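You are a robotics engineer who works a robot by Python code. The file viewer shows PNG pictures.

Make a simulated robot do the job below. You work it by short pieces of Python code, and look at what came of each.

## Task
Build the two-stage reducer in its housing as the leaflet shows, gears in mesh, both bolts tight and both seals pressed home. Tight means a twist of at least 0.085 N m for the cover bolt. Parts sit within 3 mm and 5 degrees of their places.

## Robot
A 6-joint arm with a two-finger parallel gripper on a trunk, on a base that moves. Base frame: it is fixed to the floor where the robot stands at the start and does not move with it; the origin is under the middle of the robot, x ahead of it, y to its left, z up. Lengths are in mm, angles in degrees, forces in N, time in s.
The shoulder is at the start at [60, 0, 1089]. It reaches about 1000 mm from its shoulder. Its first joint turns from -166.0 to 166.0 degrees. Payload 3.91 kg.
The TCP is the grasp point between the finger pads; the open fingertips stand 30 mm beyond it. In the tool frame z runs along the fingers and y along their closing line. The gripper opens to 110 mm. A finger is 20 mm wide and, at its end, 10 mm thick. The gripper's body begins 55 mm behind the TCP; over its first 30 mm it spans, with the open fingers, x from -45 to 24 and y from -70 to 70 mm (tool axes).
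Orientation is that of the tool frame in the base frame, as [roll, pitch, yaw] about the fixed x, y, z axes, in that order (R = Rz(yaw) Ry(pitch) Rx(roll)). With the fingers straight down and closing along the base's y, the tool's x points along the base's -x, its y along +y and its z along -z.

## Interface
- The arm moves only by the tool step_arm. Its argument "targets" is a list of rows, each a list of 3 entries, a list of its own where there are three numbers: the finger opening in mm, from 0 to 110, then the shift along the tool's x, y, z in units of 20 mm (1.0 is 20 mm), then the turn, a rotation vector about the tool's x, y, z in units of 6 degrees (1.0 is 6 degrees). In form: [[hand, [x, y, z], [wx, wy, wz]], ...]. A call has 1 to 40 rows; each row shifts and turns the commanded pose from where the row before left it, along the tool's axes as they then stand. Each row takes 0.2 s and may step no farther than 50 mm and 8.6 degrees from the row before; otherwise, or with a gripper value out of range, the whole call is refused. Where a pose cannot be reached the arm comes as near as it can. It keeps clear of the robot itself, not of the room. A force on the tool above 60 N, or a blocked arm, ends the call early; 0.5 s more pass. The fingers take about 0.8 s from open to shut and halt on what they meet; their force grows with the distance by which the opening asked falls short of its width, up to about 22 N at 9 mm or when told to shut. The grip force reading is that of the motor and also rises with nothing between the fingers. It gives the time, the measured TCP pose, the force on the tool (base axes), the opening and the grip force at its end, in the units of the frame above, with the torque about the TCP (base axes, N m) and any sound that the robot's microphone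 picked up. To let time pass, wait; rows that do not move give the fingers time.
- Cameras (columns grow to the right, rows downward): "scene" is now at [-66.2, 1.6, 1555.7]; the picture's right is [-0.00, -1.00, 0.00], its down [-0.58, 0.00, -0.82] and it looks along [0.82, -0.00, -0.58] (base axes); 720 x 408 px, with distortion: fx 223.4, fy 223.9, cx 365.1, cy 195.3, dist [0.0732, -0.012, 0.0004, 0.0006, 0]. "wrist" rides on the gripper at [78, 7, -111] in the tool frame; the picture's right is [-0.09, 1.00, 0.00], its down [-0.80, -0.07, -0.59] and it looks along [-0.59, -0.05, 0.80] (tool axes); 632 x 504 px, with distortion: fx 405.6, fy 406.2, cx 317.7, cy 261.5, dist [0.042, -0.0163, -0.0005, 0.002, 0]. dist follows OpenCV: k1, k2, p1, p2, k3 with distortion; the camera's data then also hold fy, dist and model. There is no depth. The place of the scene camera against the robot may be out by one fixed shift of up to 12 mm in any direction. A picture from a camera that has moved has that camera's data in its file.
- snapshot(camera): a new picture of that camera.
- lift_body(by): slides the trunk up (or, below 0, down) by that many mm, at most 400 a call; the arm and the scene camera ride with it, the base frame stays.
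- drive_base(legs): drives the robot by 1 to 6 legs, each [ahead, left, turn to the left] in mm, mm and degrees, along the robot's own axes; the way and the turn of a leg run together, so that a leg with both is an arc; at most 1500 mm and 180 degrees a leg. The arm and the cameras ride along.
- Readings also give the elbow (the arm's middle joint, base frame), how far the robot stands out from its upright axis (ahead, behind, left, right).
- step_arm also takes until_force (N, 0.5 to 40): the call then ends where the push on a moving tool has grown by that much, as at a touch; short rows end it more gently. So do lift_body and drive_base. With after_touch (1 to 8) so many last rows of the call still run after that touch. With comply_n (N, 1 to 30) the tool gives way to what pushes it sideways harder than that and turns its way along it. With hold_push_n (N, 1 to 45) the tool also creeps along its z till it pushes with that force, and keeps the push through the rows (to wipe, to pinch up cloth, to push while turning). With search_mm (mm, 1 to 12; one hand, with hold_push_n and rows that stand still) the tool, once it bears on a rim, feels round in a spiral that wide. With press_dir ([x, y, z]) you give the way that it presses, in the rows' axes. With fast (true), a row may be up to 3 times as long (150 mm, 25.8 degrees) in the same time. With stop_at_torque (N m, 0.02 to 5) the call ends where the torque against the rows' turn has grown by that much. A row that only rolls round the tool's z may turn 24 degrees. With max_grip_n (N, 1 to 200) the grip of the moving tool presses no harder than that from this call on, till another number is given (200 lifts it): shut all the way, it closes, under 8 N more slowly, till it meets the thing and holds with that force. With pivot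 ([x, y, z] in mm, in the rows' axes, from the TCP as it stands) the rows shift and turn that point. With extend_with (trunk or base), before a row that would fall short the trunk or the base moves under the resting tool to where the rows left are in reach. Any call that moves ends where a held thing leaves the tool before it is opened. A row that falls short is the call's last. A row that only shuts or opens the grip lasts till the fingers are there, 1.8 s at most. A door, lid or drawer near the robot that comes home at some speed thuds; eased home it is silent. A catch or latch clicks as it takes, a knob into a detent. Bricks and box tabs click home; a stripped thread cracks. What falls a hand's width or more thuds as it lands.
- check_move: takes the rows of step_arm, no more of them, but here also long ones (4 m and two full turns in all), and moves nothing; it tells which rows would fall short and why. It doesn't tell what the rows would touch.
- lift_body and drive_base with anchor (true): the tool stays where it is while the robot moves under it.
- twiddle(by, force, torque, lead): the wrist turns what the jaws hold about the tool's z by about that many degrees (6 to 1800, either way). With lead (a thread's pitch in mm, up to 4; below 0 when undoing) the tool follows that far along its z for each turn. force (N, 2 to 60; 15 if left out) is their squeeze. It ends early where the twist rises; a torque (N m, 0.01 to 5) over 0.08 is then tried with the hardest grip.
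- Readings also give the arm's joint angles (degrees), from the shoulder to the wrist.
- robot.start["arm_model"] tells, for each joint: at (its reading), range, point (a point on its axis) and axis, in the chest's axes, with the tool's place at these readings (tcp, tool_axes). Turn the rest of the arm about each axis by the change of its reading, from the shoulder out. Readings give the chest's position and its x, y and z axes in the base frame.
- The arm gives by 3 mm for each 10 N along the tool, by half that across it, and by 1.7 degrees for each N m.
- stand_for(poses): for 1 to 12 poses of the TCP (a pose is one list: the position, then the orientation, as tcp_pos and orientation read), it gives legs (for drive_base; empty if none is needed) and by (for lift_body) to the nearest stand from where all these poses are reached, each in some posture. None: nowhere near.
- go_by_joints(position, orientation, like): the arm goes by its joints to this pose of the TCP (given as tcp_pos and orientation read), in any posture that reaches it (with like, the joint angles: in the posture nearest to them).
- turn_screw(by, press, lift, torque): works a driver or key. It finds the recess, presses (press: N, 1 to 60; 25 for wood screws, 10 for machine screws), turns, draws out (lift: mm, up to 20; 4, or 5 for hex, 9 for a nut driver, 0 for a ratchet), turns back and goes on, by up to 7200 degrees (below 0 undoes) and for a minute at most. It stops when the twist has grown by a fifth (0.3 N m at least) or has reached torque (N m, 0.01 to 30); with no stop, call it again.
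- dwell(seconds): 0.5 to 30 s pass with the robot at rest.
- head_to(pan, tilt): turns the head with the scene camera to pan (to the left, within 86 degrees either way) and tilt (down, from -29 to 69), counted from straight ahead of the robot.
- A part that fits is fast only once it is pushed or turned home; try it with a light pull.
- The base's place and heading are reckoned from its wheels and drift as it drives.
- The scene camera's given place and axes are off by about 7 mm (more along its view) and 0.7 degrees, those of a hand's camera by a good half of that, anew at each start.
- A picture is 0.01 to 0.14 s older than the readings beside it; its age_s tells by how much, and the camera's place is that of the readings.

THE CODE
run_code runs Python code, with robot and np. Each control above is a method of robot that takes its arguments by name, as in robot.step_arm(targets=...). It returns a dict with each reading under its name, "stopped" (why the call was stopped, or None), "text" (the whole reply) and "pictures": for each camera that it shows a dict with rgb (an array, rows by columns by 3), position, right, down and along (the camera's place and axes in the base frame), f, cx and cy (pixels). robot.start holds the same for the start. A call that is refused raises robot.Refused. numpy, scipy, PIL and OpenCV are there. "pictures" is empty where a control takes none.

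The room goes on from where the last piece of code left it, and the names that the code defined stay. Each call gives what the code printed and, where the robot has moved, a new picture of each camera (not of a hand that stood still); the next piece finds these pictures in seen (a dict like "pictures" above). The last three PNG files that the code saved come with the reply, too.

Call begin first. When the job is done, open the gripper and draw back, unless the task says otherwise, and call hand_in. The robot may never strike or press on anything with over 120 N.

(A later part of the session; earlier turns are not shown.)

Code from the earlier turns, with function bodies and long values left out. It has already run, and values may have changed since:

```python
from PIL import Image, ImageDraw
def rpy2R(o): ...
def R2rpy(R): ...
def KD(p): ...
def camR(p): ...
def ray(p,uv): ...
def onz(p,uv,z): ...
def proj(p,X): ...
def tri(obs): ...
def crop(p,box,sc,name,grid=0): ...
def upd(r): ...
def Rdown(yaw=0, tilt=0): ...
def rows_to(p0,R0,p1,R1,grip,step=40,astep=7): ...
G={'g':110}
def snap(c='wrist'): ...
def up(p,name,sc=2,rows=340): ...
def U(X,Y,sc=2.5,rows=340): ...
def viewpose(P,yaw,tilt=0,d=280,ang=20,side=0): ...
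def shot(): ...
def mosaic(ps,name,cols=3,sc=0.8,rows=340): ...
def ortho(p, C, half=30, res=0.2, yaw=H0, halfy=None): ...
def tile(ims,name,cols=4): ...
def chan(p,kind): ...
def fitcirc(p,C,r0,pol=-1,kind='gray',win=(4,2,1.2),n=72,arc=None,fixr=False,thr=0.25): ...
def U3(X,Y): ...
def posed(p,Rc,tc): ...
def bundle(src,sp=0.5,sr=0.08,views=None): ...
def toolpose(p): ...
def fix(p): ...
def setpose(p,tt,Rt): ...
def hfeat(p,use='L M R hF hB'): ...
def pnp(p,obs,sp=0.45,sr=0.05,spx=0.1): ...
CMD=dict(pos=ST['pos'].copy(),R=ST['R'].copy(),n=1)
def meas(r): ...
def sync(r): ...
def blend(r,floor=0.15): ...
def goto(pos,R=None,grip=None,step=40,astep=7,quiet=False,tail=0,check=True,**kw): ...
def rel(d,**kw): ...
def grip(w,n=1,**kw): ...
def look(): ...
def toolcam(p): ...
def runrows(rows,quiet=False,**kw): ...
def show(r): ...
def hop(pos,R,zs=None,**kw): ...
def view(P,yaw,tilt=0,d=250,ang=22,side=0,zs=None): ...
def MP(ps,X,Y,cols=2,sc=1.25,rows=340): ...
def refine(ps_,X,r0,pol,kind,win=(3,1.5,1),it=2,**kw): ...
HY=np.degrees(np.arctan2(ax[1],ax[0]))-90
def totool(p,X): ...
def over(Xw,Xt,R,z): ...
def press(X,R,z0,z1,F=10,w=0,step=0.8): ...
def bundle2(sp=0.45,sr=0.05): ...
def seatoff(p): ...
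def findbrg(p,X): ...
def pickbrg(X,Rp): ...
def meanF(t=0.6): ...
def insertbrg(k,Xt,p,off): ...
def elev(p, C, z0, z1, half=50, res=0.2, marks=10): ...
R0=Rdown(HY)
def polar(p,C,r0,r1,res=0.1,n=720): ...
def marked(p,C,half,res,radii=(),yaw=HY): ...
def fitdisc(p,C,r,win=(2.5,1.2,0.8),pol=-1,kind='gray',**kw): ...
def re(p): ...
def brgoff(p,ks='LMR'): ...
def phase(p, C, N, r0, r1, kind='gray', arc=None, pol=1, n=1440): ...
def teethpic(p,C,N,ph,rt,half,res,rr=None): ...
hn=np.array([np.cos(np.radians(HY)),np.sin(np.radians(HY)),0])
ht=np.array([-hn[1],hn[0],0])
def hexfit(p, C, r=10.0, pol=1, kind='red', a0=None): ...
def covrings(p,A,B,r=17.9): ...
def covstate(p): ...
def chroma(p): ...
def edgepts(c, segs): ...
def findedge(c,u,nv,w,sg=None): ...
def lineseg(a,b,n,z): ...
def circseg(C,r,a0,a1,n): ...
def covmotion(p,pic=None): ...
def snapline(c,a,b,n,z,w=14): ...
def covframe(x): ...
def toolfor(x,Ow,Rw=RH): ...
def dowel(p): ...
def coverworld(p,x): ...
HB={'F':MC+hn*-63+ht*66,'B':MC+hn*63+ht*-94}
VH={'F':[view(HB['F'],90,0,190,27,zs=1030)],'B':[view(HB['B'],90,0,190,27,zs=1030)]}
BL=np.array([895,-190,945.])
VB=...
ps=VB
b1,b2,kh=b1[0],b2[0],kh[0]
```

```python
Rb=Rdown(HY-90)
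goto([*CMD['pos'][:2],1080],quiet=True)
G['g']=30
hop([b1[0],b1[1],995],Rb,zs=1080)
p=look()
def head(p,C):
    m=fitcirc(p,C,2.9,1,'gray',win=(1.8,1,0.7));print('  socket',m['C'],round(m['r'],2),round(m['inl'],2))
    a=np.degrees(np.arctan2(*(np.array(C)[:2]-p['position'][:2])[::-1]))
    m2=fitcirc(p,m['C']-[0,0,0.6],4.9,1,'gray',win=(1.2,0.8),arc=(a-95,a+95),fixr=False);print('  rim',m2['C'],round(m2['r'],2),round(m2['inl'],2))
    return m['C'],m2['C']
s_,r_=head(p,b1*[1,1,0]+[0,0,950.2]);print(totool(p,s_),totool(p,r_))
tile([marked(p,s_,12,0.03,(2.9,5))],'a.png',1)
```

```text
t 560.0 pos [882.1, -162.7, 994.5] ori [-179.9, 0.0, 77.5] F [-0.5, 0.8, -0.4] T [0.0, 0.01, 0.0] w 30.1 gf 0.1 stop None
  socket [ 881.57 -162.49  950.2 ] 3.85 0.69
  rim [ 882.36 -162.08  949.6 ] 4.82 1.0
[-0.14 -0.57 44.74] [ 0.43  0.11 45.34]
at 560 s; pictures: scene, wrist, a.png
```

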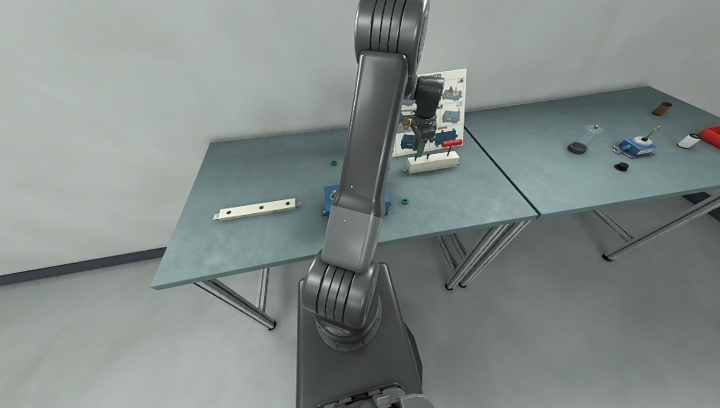

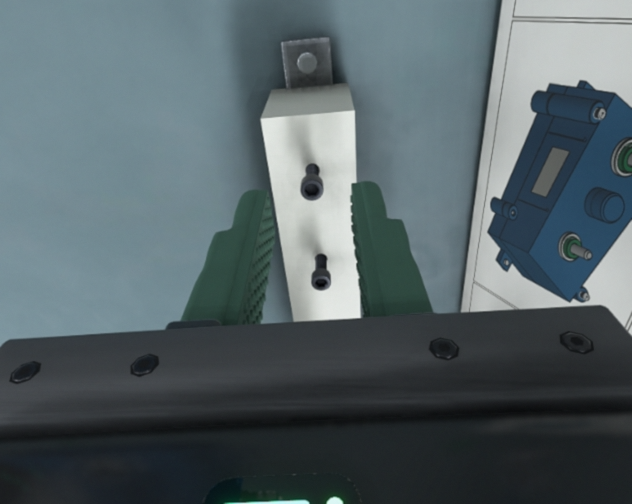

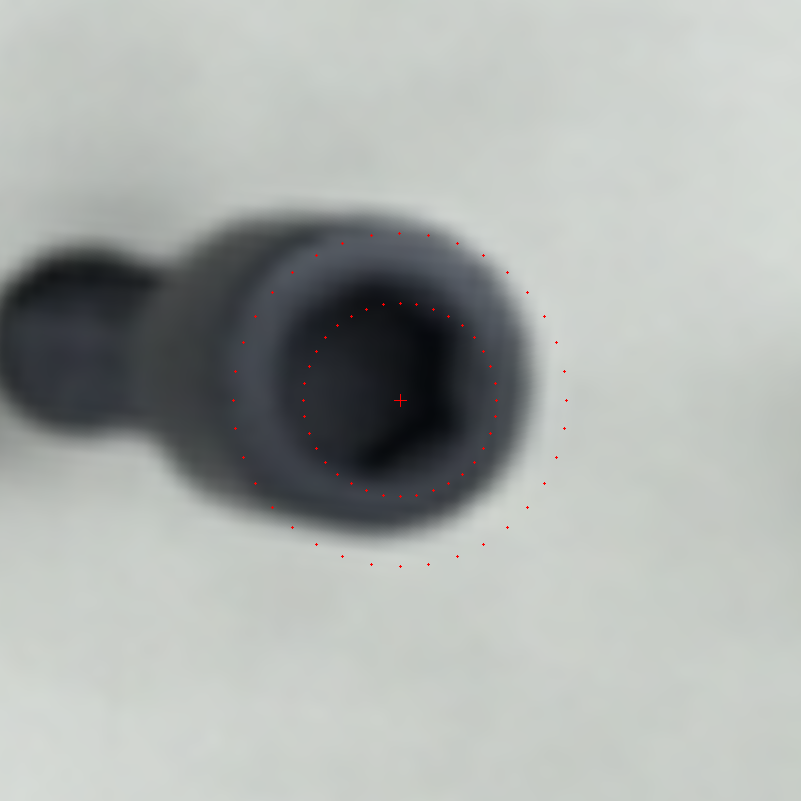

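```python
def rim(p,C):
    a=np.degrees(np.arctan2(*(np.array(C)[:2]-p['position'][:2])[::-1]))
    m2=fitcirc(p,C,4.85,1,'gray',win=(2,1.2,0.8),arc=(a-95,a+95),fixr=True);print('  rim',m2['C'],round(m2['inl'],2));return m2['C']
def pickbolt(p,C):
    d=C-p['T'];d[2]=0;T=CMD['pos']+d
    r=goto([T[0],T[1],973.5],Rb,step=5,until_force=4);assert not r['stopped']
    p=look();C=rim(p,C);Xt=totool(p,C);print(Xt);assert np.linalg.norm(Xt[:2])<1.5
    r=grip(0,n=2);assert 8<r['grip_width']<11
    r=rel([0,0,56],step=3,until_force=6);assert not r['stopped']
    rel([0,0,20],step=10,quiet=True)
    return Xt
Xt=pickbolt(p,r_)
p=look()
def boltpic(p,Xt,z1=105):
    q=toolcam(p);im=crop(p,(270,80,360,240),7,None);d=ImageDraw.Draw(im)
    for z in range(30,z1,5):
        for y in (-3,3):
            u=(proj(q,[Xt[0],Xt[1]+y,z])+.5-[270,80])*7;d.ellipse([u[0]-1.5,u[1]-1.5,u[0]+1.5,u[1]+1.5],fill=(255,0,0))
        if z%10==0: d.text((u[0]+20,u[1]-5),str(z),fill=(255,255,0))
    return np.array(im)
tile([boltpic(p,Xt)],'a.png',1)
```

```text
t 562.0 pos [882.9, -161.2, 974.5] ori [-179.9, 0.0, 77.5] F [-0.2, 1.2, -0.1] T [0.01, 0.01, 0.01] w 30.1 gf 0.0 stop None
  rim [ 881.91 -162.18  949.6 ] 1.0
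[-0.41 -0.54 24.32]
t 563.4 pos [882.6, -160.7, 974.8] ori [-179.8, -0.1, 77.5] F [0.0, -0.1, -0.8] T [-0.05, 0.03, 0.01] w 9.0 gf 22.1 stop None
   >> mean force: [-0.09, -0.23, 0.06]
t 567.6 pos [883.8, -162.9, 1029.5] ori [-179.9, -0.1, 77.5] F [0.8, 0.7, -0.2] T [-0.01, -0.01, 0.0] w 9.0 gf 22.2 stop None
at 569 s; pictures: scene, wrist, a.png
```

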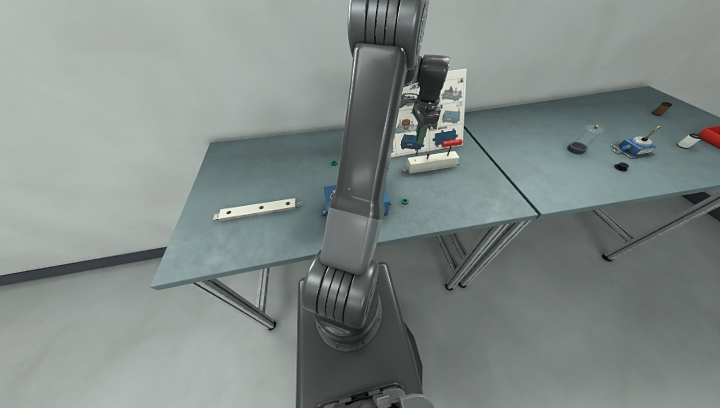

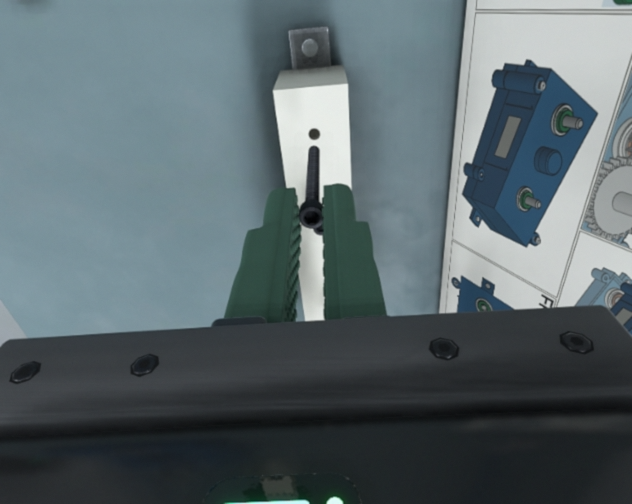

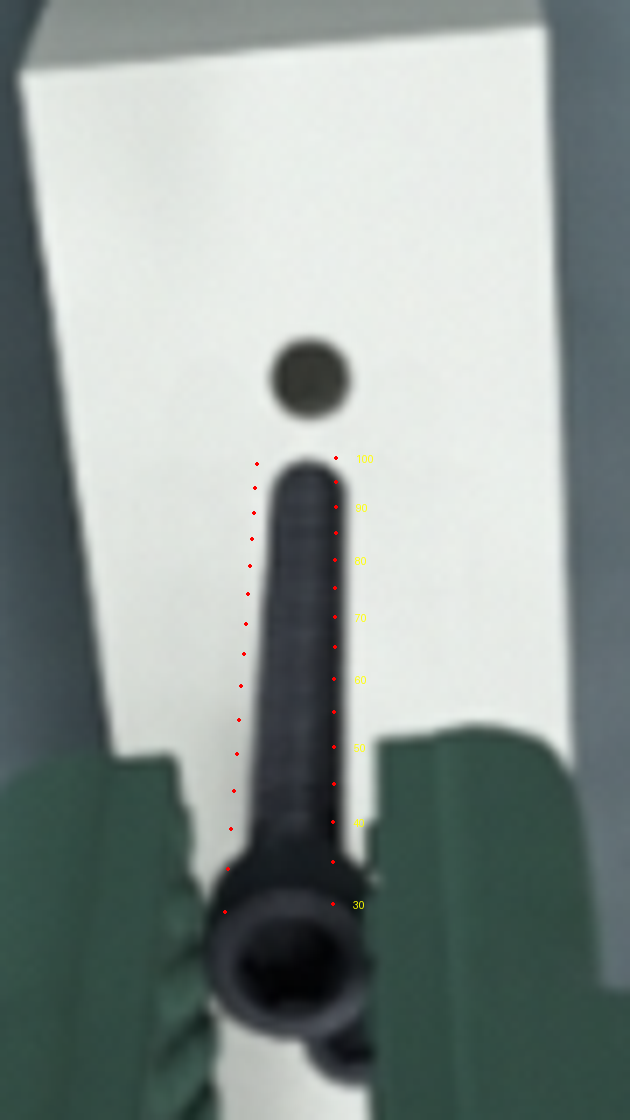

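```python
HB={'F':np.array([748.2,220.54,958.0]),'B':np.array([837.35,37.11,958.0])}
def bolttip(p,Xt):
    q=toolcam(p);m=fitcirc(q,[Xt[0],Xt[1],92.3],2.7,1,'blue',win=(1.6,1,0.7),arc=(-100,100),fixr=True);print('  tip',m['C'],round(m['inl'],2));return m['C']
tip=bolttip(p,[-0.4,0.4])
goto([*CMD['pos'][:2],1110],quiet=True)
T=over(HB['F'],tip,R0,1110);goto(T,R0,step=25,quiet=True)
goto([T[0],T[1],1075],R0,step=15)
p=look();tip=bolttip(p,tip)
m=fitcirc(p,HB['F'],3.28,1,'blue',win=(2.2,1.2,0.8));print(m,m['C']-HB['F'])
d=m['C']-(p['T']+p['Rt']@tip);print(d)
tile([boltpic(p,tip)],'a.png',1)
```

```text
tip [-0.4   0.44 92.3 ] 1.0
t 575.2 pos [746.7, 220.5, 1074.6] ori [-180.0, 0.1, 167.6] F [-0.3, 0.4, -0.3] T [0.0, -0.02, 0.01] w 9.0 gf 22.4 stop None
  tip [-0.36  0.45 92.3 ] 1.0
{'C': array([748.93, 220.48, 958.  ]), 'r': np.float64(3.24379044290655), 'uv': array([314.86, 136.62]), 'inl': np.float64(1.0), 'rms': np.float64(0.04595632551707282)} [ 0.73 -0.06  0.  ]
[  1.29   0.05 -24.45]
at 576 s; pictures: scene, wrist, a.png
```

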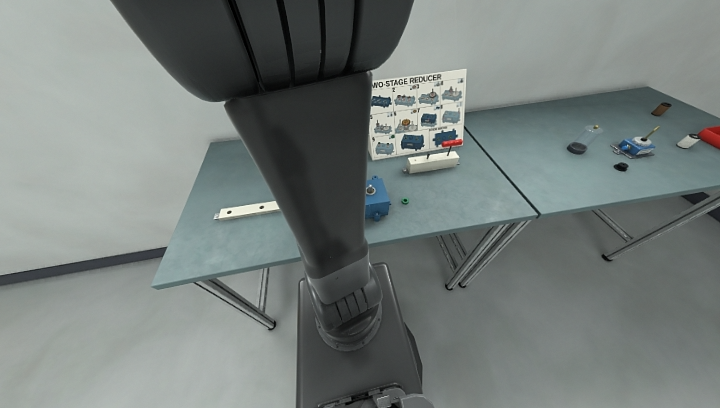

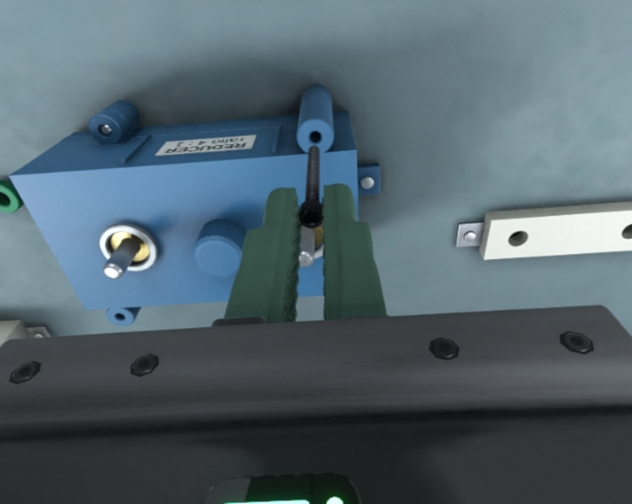

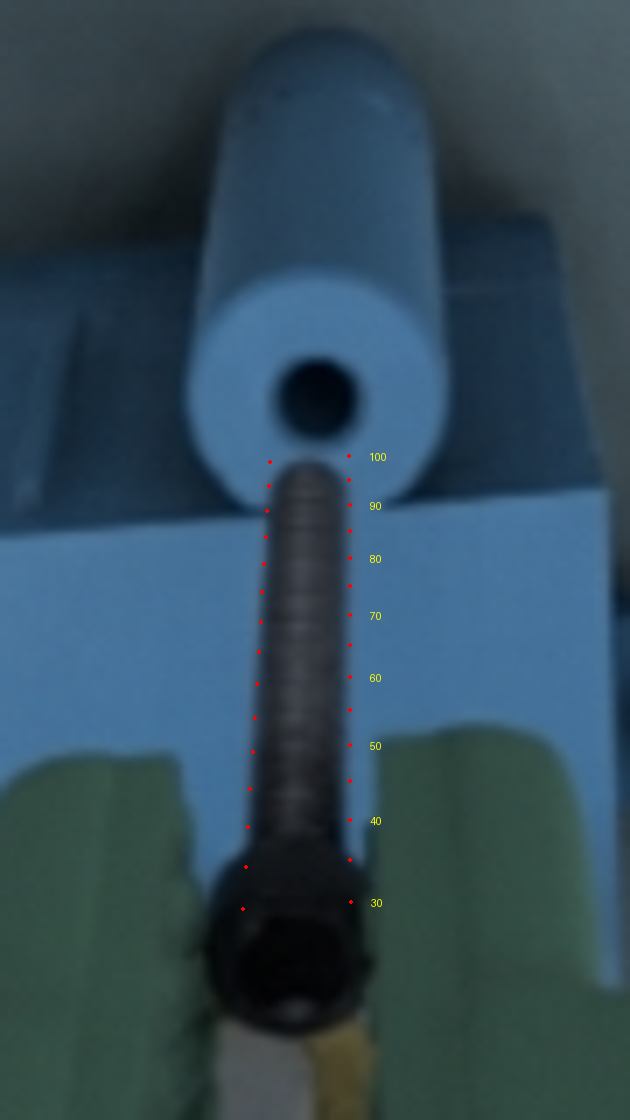

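```python
T=CMD['pos']+[1.1,0.05,0]
goto([T[0],T[1],1055],R0,step=6,quiet=True)
r=goto([T[0],T[1],1044],step=1.0,until_force=3)
if not r['stopped']:
    r=goto([T[0],T[1],1002],step=3,until_force=3)
if not r['stopped']:
    r=goto([T[0],T[1],988],step=0.8,until_force=3.5)
F,r=meanF();print(F,CMD['pos'])
p=look();tile([boltpic(p,tip,45)],'a.png',1)
```

```text
t 579.5 pos [747.4, 220.7, 1044.0] ori [-179.9, 0.1, 167.6] F [-0.4, -0.4, -0.2] T [0.01, 0.0, 0.0] w 9.0 gf 21.8 stop None
t 583.0 pos [749.5, 220.0, 1001.1] ori [-179.9, 0.1, 167.6] F [0.7, 0.2, -0.5] T [0.0, 0.0, 0.0] w 9.0 gf 21.9 stop None
t 585.5 pos [748.5, 220.4, 994.6] ori [-179.9, 0.1, 167.6] F [0.3, -1.4, -1.2] T [0.01, 0.03, 0.01] w 8.3 gf 22.3 stop stopped in row 10: the force on the tool changed by as much as was asked; the commanded pose now lies on the row's line, as far along as the tool got
[ 0.18 -0.13 -0.12] [748.72 220.27 994.6 ]
at 587 s; pictures: scene, wrist, a.png
```

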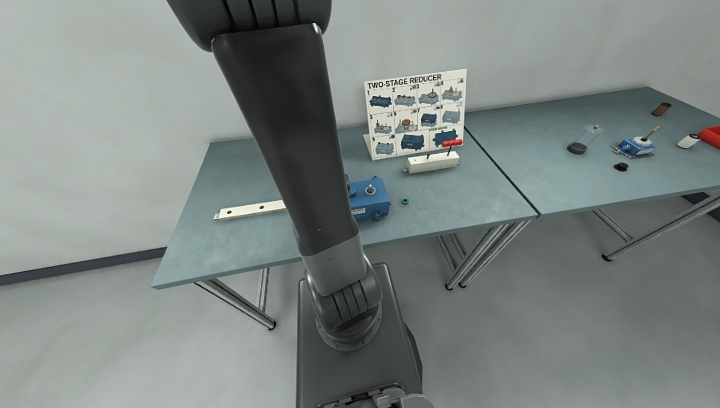

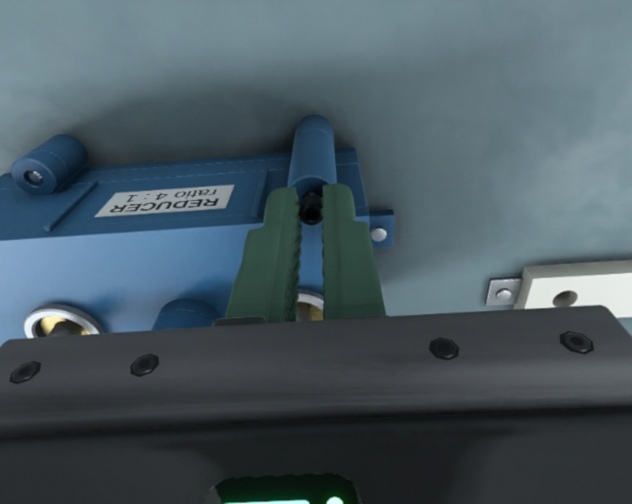

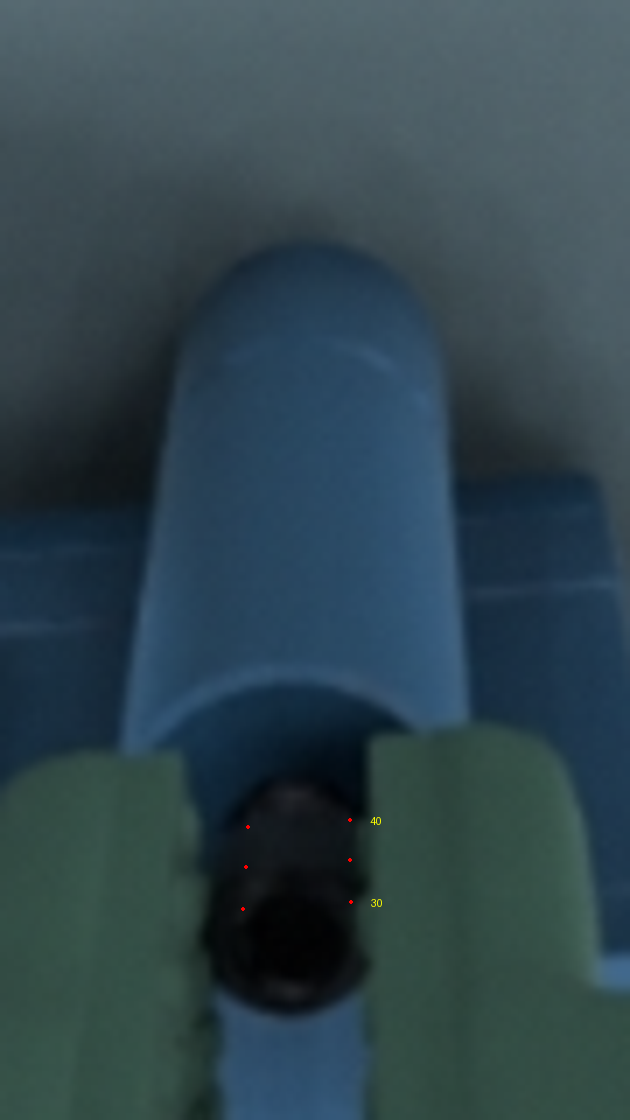

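```python
grip(24,n=2)
rel([0,0,25],step=10,quiet=True)
pA=look()
goto(CMD['pos'],Rdown(HY+80),quiet=True);pB=look()
tile([elev(q,HB['F'],945,985,15,0.06,5) for q in (pA,pB)]+[np.pad(marked(q,HB['F']*[1,1,0]+[0,0,968],15,0.06,(5,)),((0,166),(0,0),(0,0))) for q in (pA,)],'a.png',3)
```

```text
t 587.3 pos [749.1, 219.3, 995.4] ori [-179.9, 0.1, 167.6] F [-0.7, 0.2, -0.4] T [0.01, 0.0, 0.03] w 23.6 gf 0.2 stop None
   >> mean force: [0.09, 0.11, 0.21]
at 592 s; pictures: scene, wrist, a.png
```

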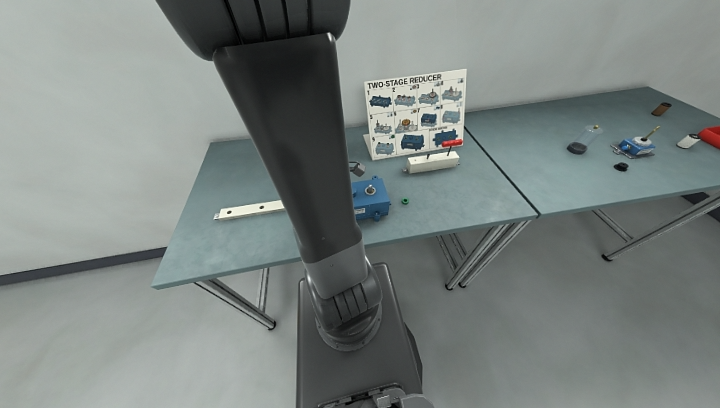

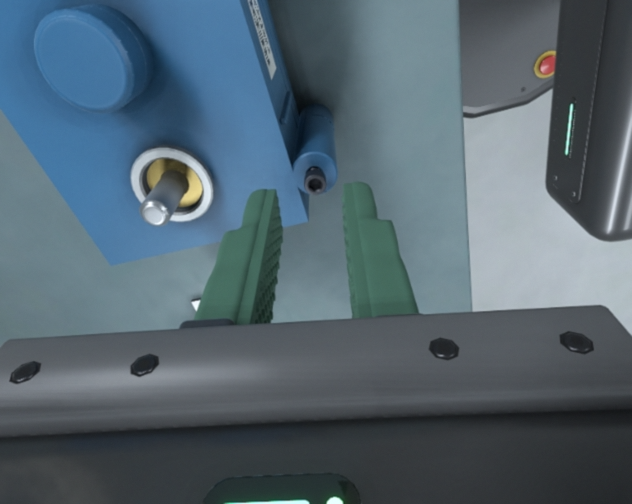

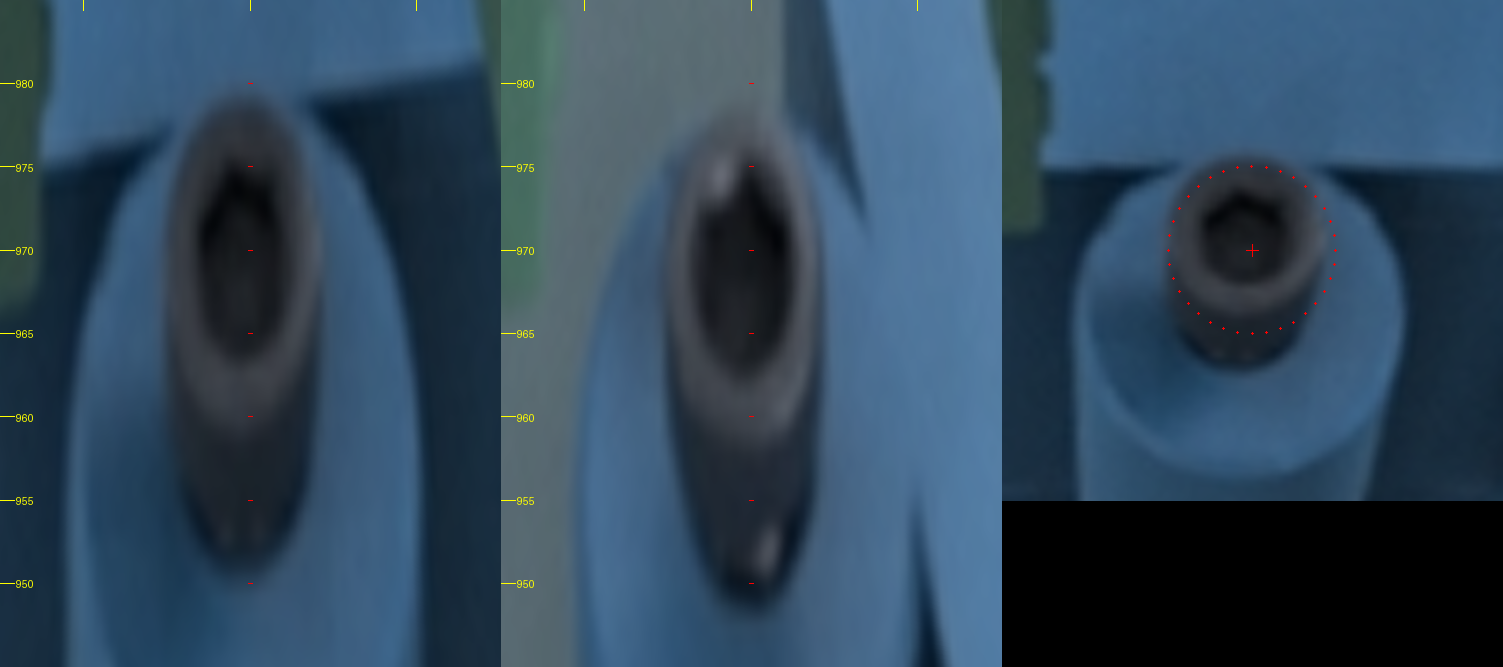

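```python
AF=HB['F']+0.45*ht-0.3*hn
print(CMD['pos']-pB['T'])
Rtw=Rdown(HY+40)
goto([AF[0],AF[1],1005],Rtw,grip=20,quiet=True)
r=goto([AF[0],AF[1],995],Rtw,step=4,until_force=4)
r=robot.twiddle(by=720,force=15,lead=1.0);sync(r);show(r);print(r['joint angles'])
G['g']=r['grip_width']
p=look();tile([elev(p,AF,945,985,15,0.06,5)],'a.png',1)
```

```text
[-0.28 -0.02 -0.16]
t 594.6 pos [746.9, 220.9, 995.8] ori [-180.0, -0.2, -152.3] F [0.8, -0.1, -0.1] T [0.04, 0.01, 0.0] w 19.9 gf 0.1 stop None
t 638.9 pos [749.7, 222.2, 995.7] ori [-179.7, -0.2, -152.6] F [0.2, -0.2, -0.5] T [-0.02, 0.01, -0.02] w 17.1 gf 0.1 stop None
   >> mean force: [-0.17, 0.07, 0.22]
   >> fingers rolled: 720.0
   >> strokes: 6
[-15.5, 17.0, 0.0, 125.1, -0.6, 38.1, -23.9]
at 639 s; pictures: scene, wrist, a.png
```

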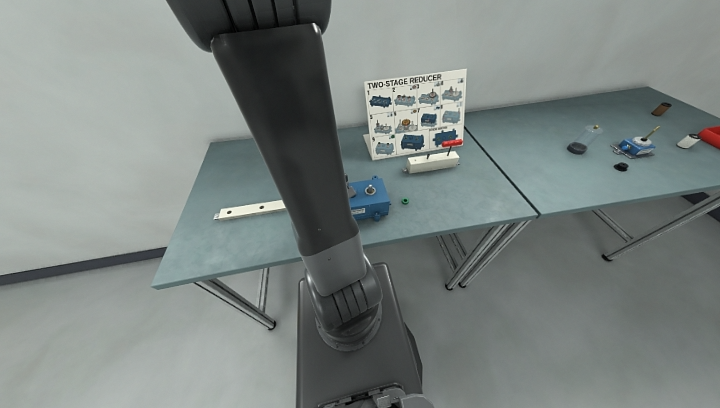

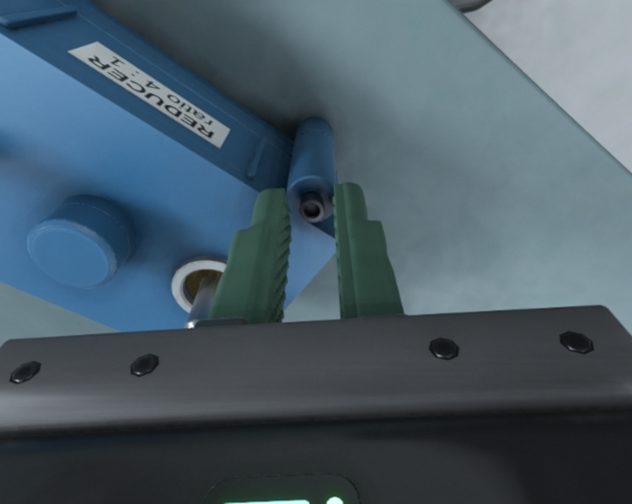

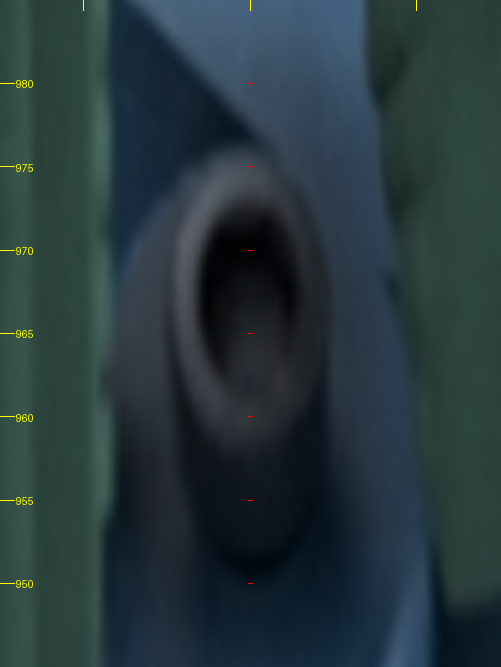

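```python
print(p['T'],p['tcp'])
def headh(p,A,h0=9):
    # height of the head's top over the boss's top, from one oblique picture
    a=np.degrees(np.arctan2(*(np.array(A)[:2]-p['position'][:2])[::-1]));u=np.array([np.cos(np.radians(a)),np.sin(np.radians(a)),0])
    mb=fitcirc(p,[A[0],A[1],958.7],9.9,-1,'blue',win=(1.5,1,0.7),arc=(a+100,a+260),fixr=True)
    mh=fitcirc(p,[A[0],A[1],958.7+h0-0.5],4.85,1,'blu',win=(1.8,1,0.7),arc=(a-100,a+100),fixr=True)
    if mb is None or mh is None: print('no fit');return
    B=mb['C'];d=ray(p,mh['uv']);o=p['position'];k=((B-o)@u)/(d@u);H=o+k*d
    print('  boss',B,round(mb['inl'],2),'head',H,round(mh['inl'],2),'h',round(H[2]+0.5-958.7,2));return H[2]+0.5-958.7,B,H
goto([AF[0],AF[1],1020],Rdown(HY+80),grip=30,quiet=True);pC=look()
headh(pB,AF,11);headh(pC,AF,9)
tile([elev(q,AF,935,985,15,0.06,5) for q in (pB,pC)],'a.png',2)
```

```text
[748.44 221.11 994.94] [749.8 222.2 995.7]
  boss [747.68 219.57 958.7 ] 0.86 head [747.32 219.77 970.32] 0.86 h 12.12
  boss [748.18 219.71 958.7 ] 0.82 head [747.7  219.99 968.86] 1.0 h 10.66
at 642 s; pictures: scene, wrist, a.png
```

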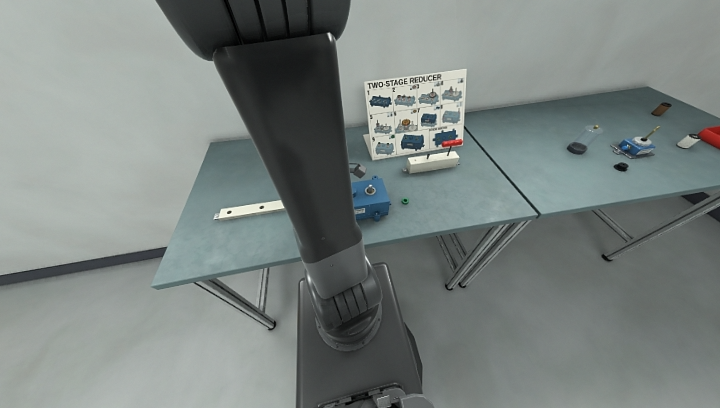

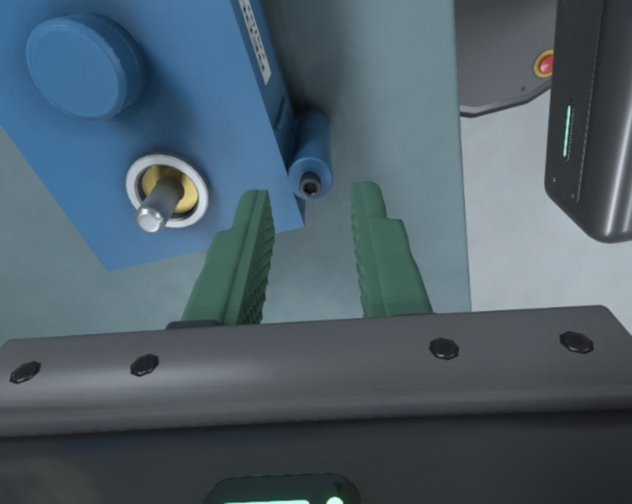

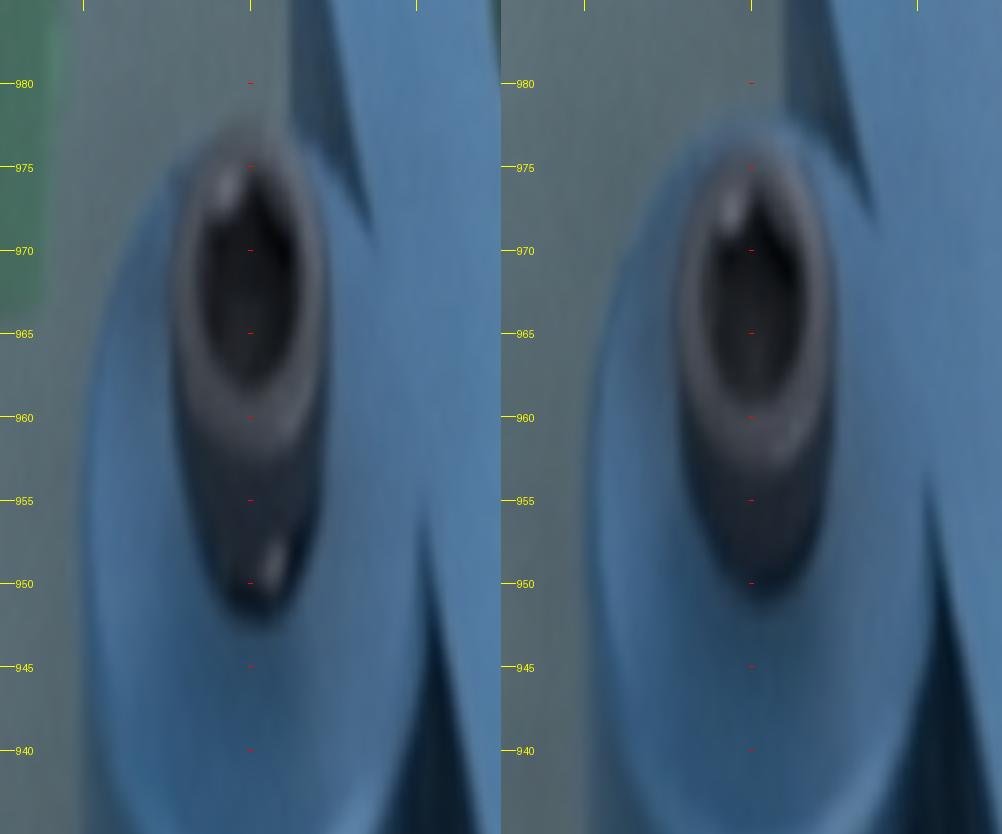

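```python
AF=np.array([747.9,220.9,958.])
d=pC['T']-CMD['pos'];print(d,CMD)
goto([AF[0],AF[1],1005],Rtw,grip=20,quiet=True)
r=goto([AF[0],AF[1],994],Rtw,step=4,until_force=4)
r=robot.twiddle(by=1440,force=15,lead=0.8);sync(r);show(r)
G['g']=r['grip_width']
goto([AF[0],AF[1],1020],Rtw,grip=30,quiet=True)
goto([AF[0],AF[1],1020],Rdown(HY+80),quiet=True);pD=look()
headh(pD,AF,7.5)
tile([elev(q,AF,935,985,15,0.06,5) for q in (pC,pD)],'a.png',2)
```

```text
[-0.72 -0.75 -0.57] {'pos': array([ 747.2 ,  220.12, 1019.9 ]), 'R': array([[-0.38, -0.92, -0.  ],
       [-0.92,  0.38,  0.  ],
       [-0.  ,  0.  , -1.  ]]), 'n': 2, 'e': array([-1.6 , -1.84, -0.2 ]), 'load': 0}
t 644.1 pos [748.5, 219.3, 993.3] ori [179.8, -0.1, -152.5] F [0.1, -0.2, -0.1] T [0.0, -0.01, -0.05] w 20.0 gf 0.1 stop None
t 717.2 pos [747.4, 220.6, 991.1] ori [-179.9, -0.6, 163.0] F [-0.1, -0.7, 0.4] T [-0.02, 0.02, -0.02] w 16.6 gf 0.0 stop it turns too hard, or the strokes slip, at about 0.15 N m
   >> mean force: [-0.25, 0.07, 0.22]
   >> fingers rolled: 1124.0
   >> strokes: 9
   >> stopped: it turns too hard, or the strokes slip, at about 0.15 N m
  boss [747.94 218.87 958.7 ] 0.86 head [747.46 219.14 965.92] 1.0 h 7.72
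at 721 s; pictures: scene, wrist, a.png
```

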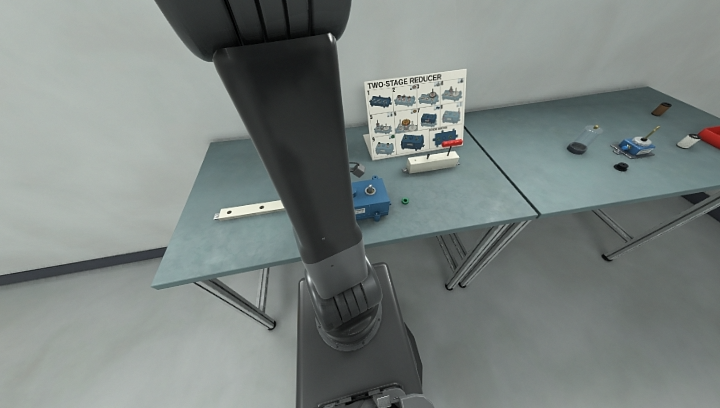

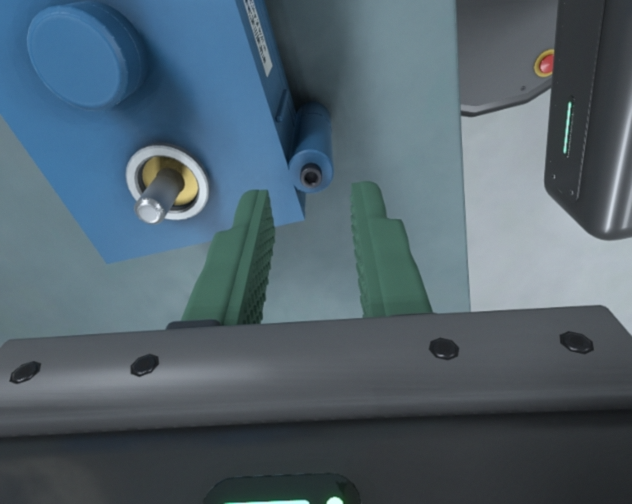

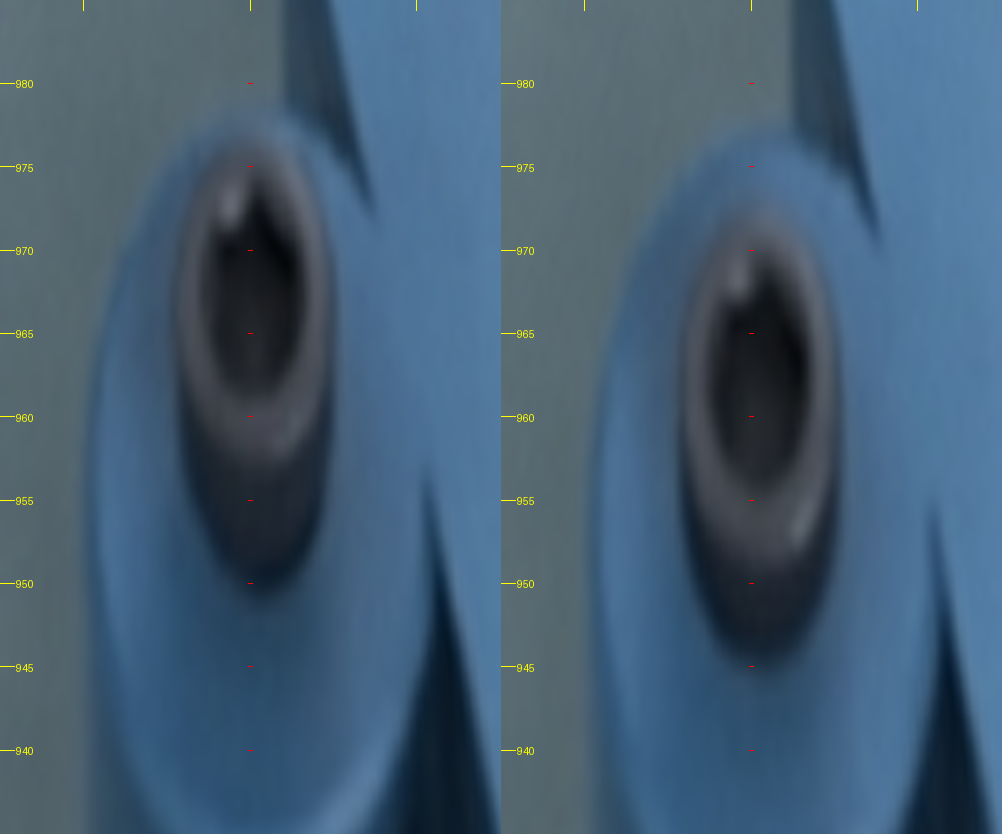

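```python
G['g']=30
hop([b2[0],b2[1],1030],Rb,zs=1070,quiet=True)
r=goto([b2[0],b2[1],995],Rb,step=10,until_force=4)
p=look();C=rim(p,b2*[1,1,0]+[0,0,949.6]);print(totool(p,C))
```

```text
t 730.5 pos [870.6, -211.7, 994.8] ori [179.8, 0.0, 77.5] F [-0.6, 0.4, 0.2] T [0.0, -0.01, -0.01] w 29.8 gf 0.0 stop None
  rim [ 871.41 -210.98  949.6 ] 1.0
[ 0.12  0.24 45.49]
at 731 s; pictures: scene, wrist
```

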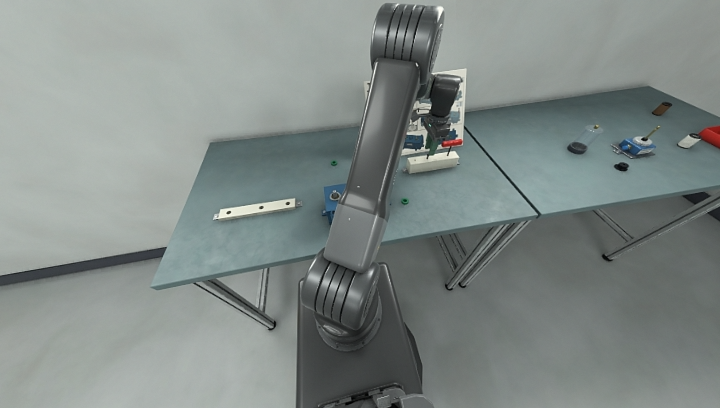

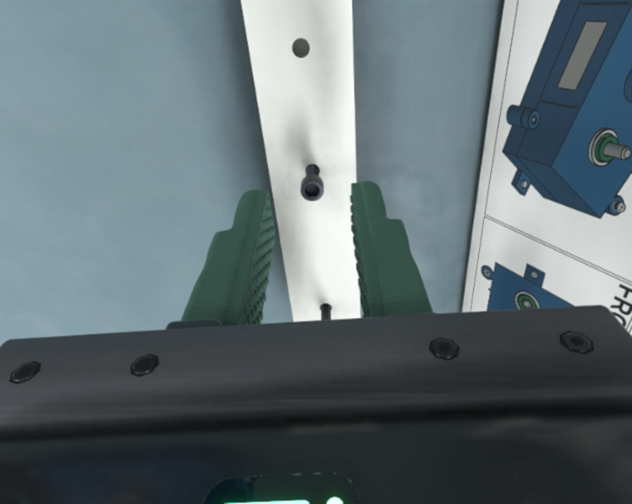

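```python
Xt=pickbolt(p,C)
p=look();tip=bolttip(p,[Xt[0],0.4]);im1=boltpic(p,tip)
goto([*CMD['pos'][:2],1110],quiet=True)
T=over(HB['B'],tip,R0,1110);goto(T,R0,step=25,quiet=True)
goto([T[0],T[1],1075],R0,step=15)
p=look();tip=bolttip(p,tip)
m=fitcirc(p,HB['B'],3.28,1,'blue',win=(2.2,1.2,0.8));print(m,m['C']-HB['B'])
d=m['C']-(p['T']+p['Rt']@tip);print(d)
tile([im1,boltpic(p,tip)],'a.png',2)
```

```text
t 732.4 pos [871.6, -211.3, 975.2] ori [179.8, 0.0, 77.5] F [0.5, 0.7, 1.0] T [-0.03, 0.0, 0.0] w 29.8 gf 0.1 stop None
  rim [ 871.83 -211.53  949.6 ] 1.0
[-0.26  0.37 24.46]
t 733.9 pos [871.8, -211.1, 975.3] ori [179.8, 0.0, 77.5] F [0.0, -0.6, 1.0] T [-0.03, 0.0, 0.0] w 8.8 gf 22.3 stop None
   >> mean force: [-0.03, -0.16, -0.19]
t 738.2 pos [870.9, -211.3, 1029.1] ori [179.8, 0.0, 77.5] F [0.3, 0.8, -0.4] T [0.03, 0.02, -0.01] w 8.8 gf 22.2 stop None
  tip [ 0.33 -0.09 92.3 ] 1.0
t 745.4 pos [837.3, 36.4, 1074.7] ori [179.9, 0.0, 167.7] F [0.7, 0.2, -1.4] T [0.04, 0.0, -0.03] w 8.8 gf 22.1 stop None
  tip [ 0.43 -0.06 92.3 ] 0.94
{'C': array([837.73,  37.36, 958.  ]), 'r': np.float64(3.2907481485837367), 'uv': array([314.03, 134.19]), 'inl': np.float64(1.0), 'rms': np.float64(0.04768390996445953)} [0.38 0.25 0.  ]
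[  0.69   0.38 -24.35]
at 746 s; pictures: scene, wrist, a.png
```

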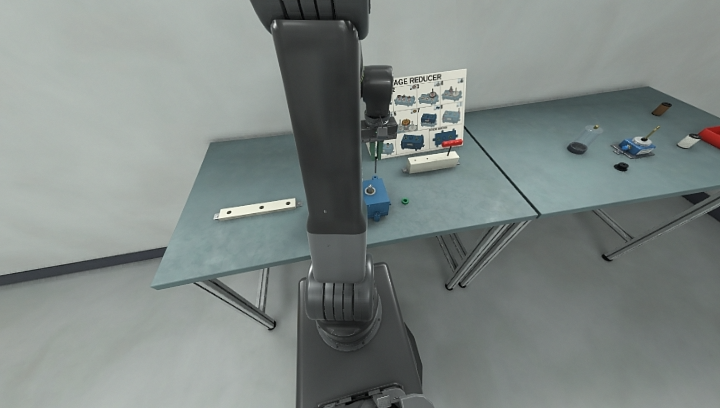

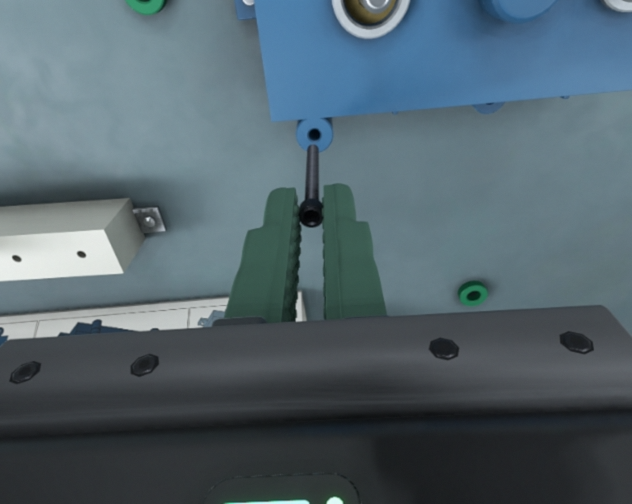

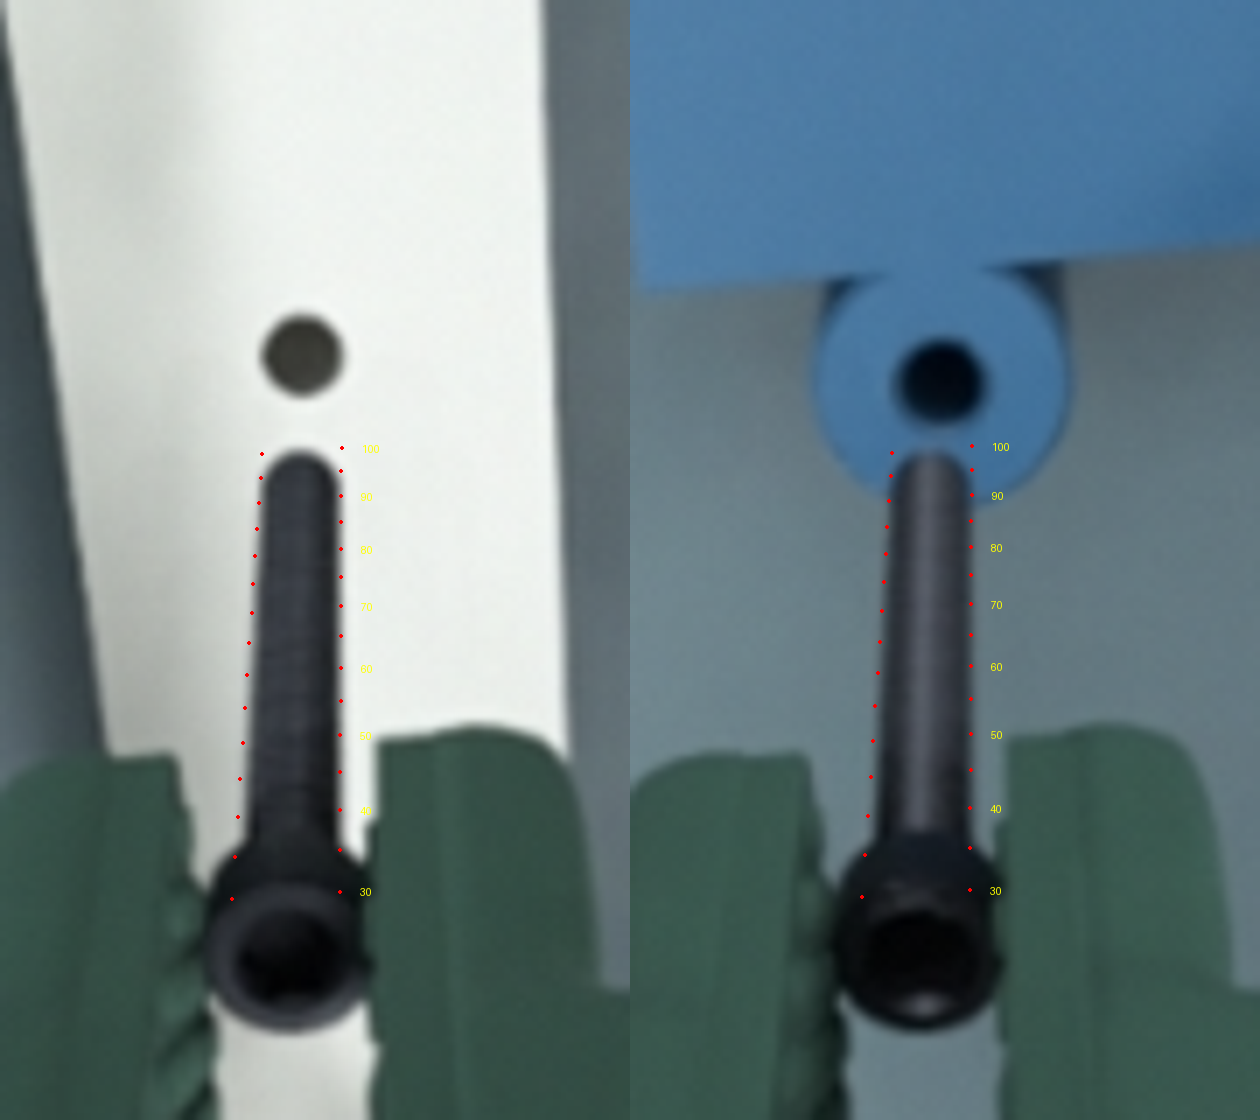

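```python
T=CMD['pos']+[0.6,0.35,0]
goto([T[0],T[1],1055],R0,step=6,quiet=True)
r=goto([T[0],T[1],1044],step=1.0,until_force=3)
if not r['stopped']:
    r=goto([T[0],T[1],1002],step=3,until_force=3)
if not r['stopped']:
    r=goto([T[0],T[1],988],step=0.8,until_force=3.5)
F,r=meanF();print(F,CMD['pos'])
if CMD['pos'][2]<998:
    grip(24,n=2)
    rel([0,0,25],step=10,quiet=True)
    pA=look()
    goto(CMD['pos'],Rdown(HY+80),quiet=True);pB=look()
    oA=headh(pA,HB['B'],11);oB=headh(pB,HB['B'],11)
    tile([elev(q,HB['B'],935,985,15,0.06,5) for q in (pA,pB)],'a.png',2)
    print(pA['T'],pB['T'],CMD['pos'])
```

```text
t 749.6 pos [837.1, 37.2, 1043.3] ori [179.9, 0.0, 167.7] F [1.2, -0.4, -0.6] T [0.02, -0.01, 0.02] w 8.8 gf 21.9 stop None
t 752.9 pos [838.0, 37.5, 1001.0] ori [179.9, 0.0, 167.7] F [-0.3, -0.8, 0.3] T [0.02, -0.01, 0.06] w 8.8 gf 21.7 stop None
t 755.6 pos [837.1, 38.1, 992.9] ori [179.9, -0.1, 167.7] F [-0.4, 1.0, -1.1] T [0.03, -0.01, 0.0] w 8.8 gf 21.1 stop stopped in row 11: the force on the tool changed by as much as was asked; the commanded pose now lies on the row's line, as far along as the tool got
[-1.22  0.88 -1.54] [838.22  37.37 992.9 ]
t 757.2 pos [838.7, 36.9, 994.0] ori [179.9, -0.1, 167.7] F [-0.3, -0.2, 0.2] T [0.01, 0.01, 0.01] w 23.9 gf 0.0 stop None
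   >> mean force: [-0.55, 0.88, -0.88]
  boss [836.18  37.91 958.7 ] 0.44 head [836.23  38.05 970.12] 1.0 h 11.92
  boss [837.03  36.97 958.7 ] 0.72 head [836.66  37.18 970.43] 0.79 h 12.23
[ 837.91   37.25 1017.96] [ 838.     37.08 1017.87] [ 838.05   37.26 1018.02]
at 762 s; pictures: scene, wrist, a.png
```

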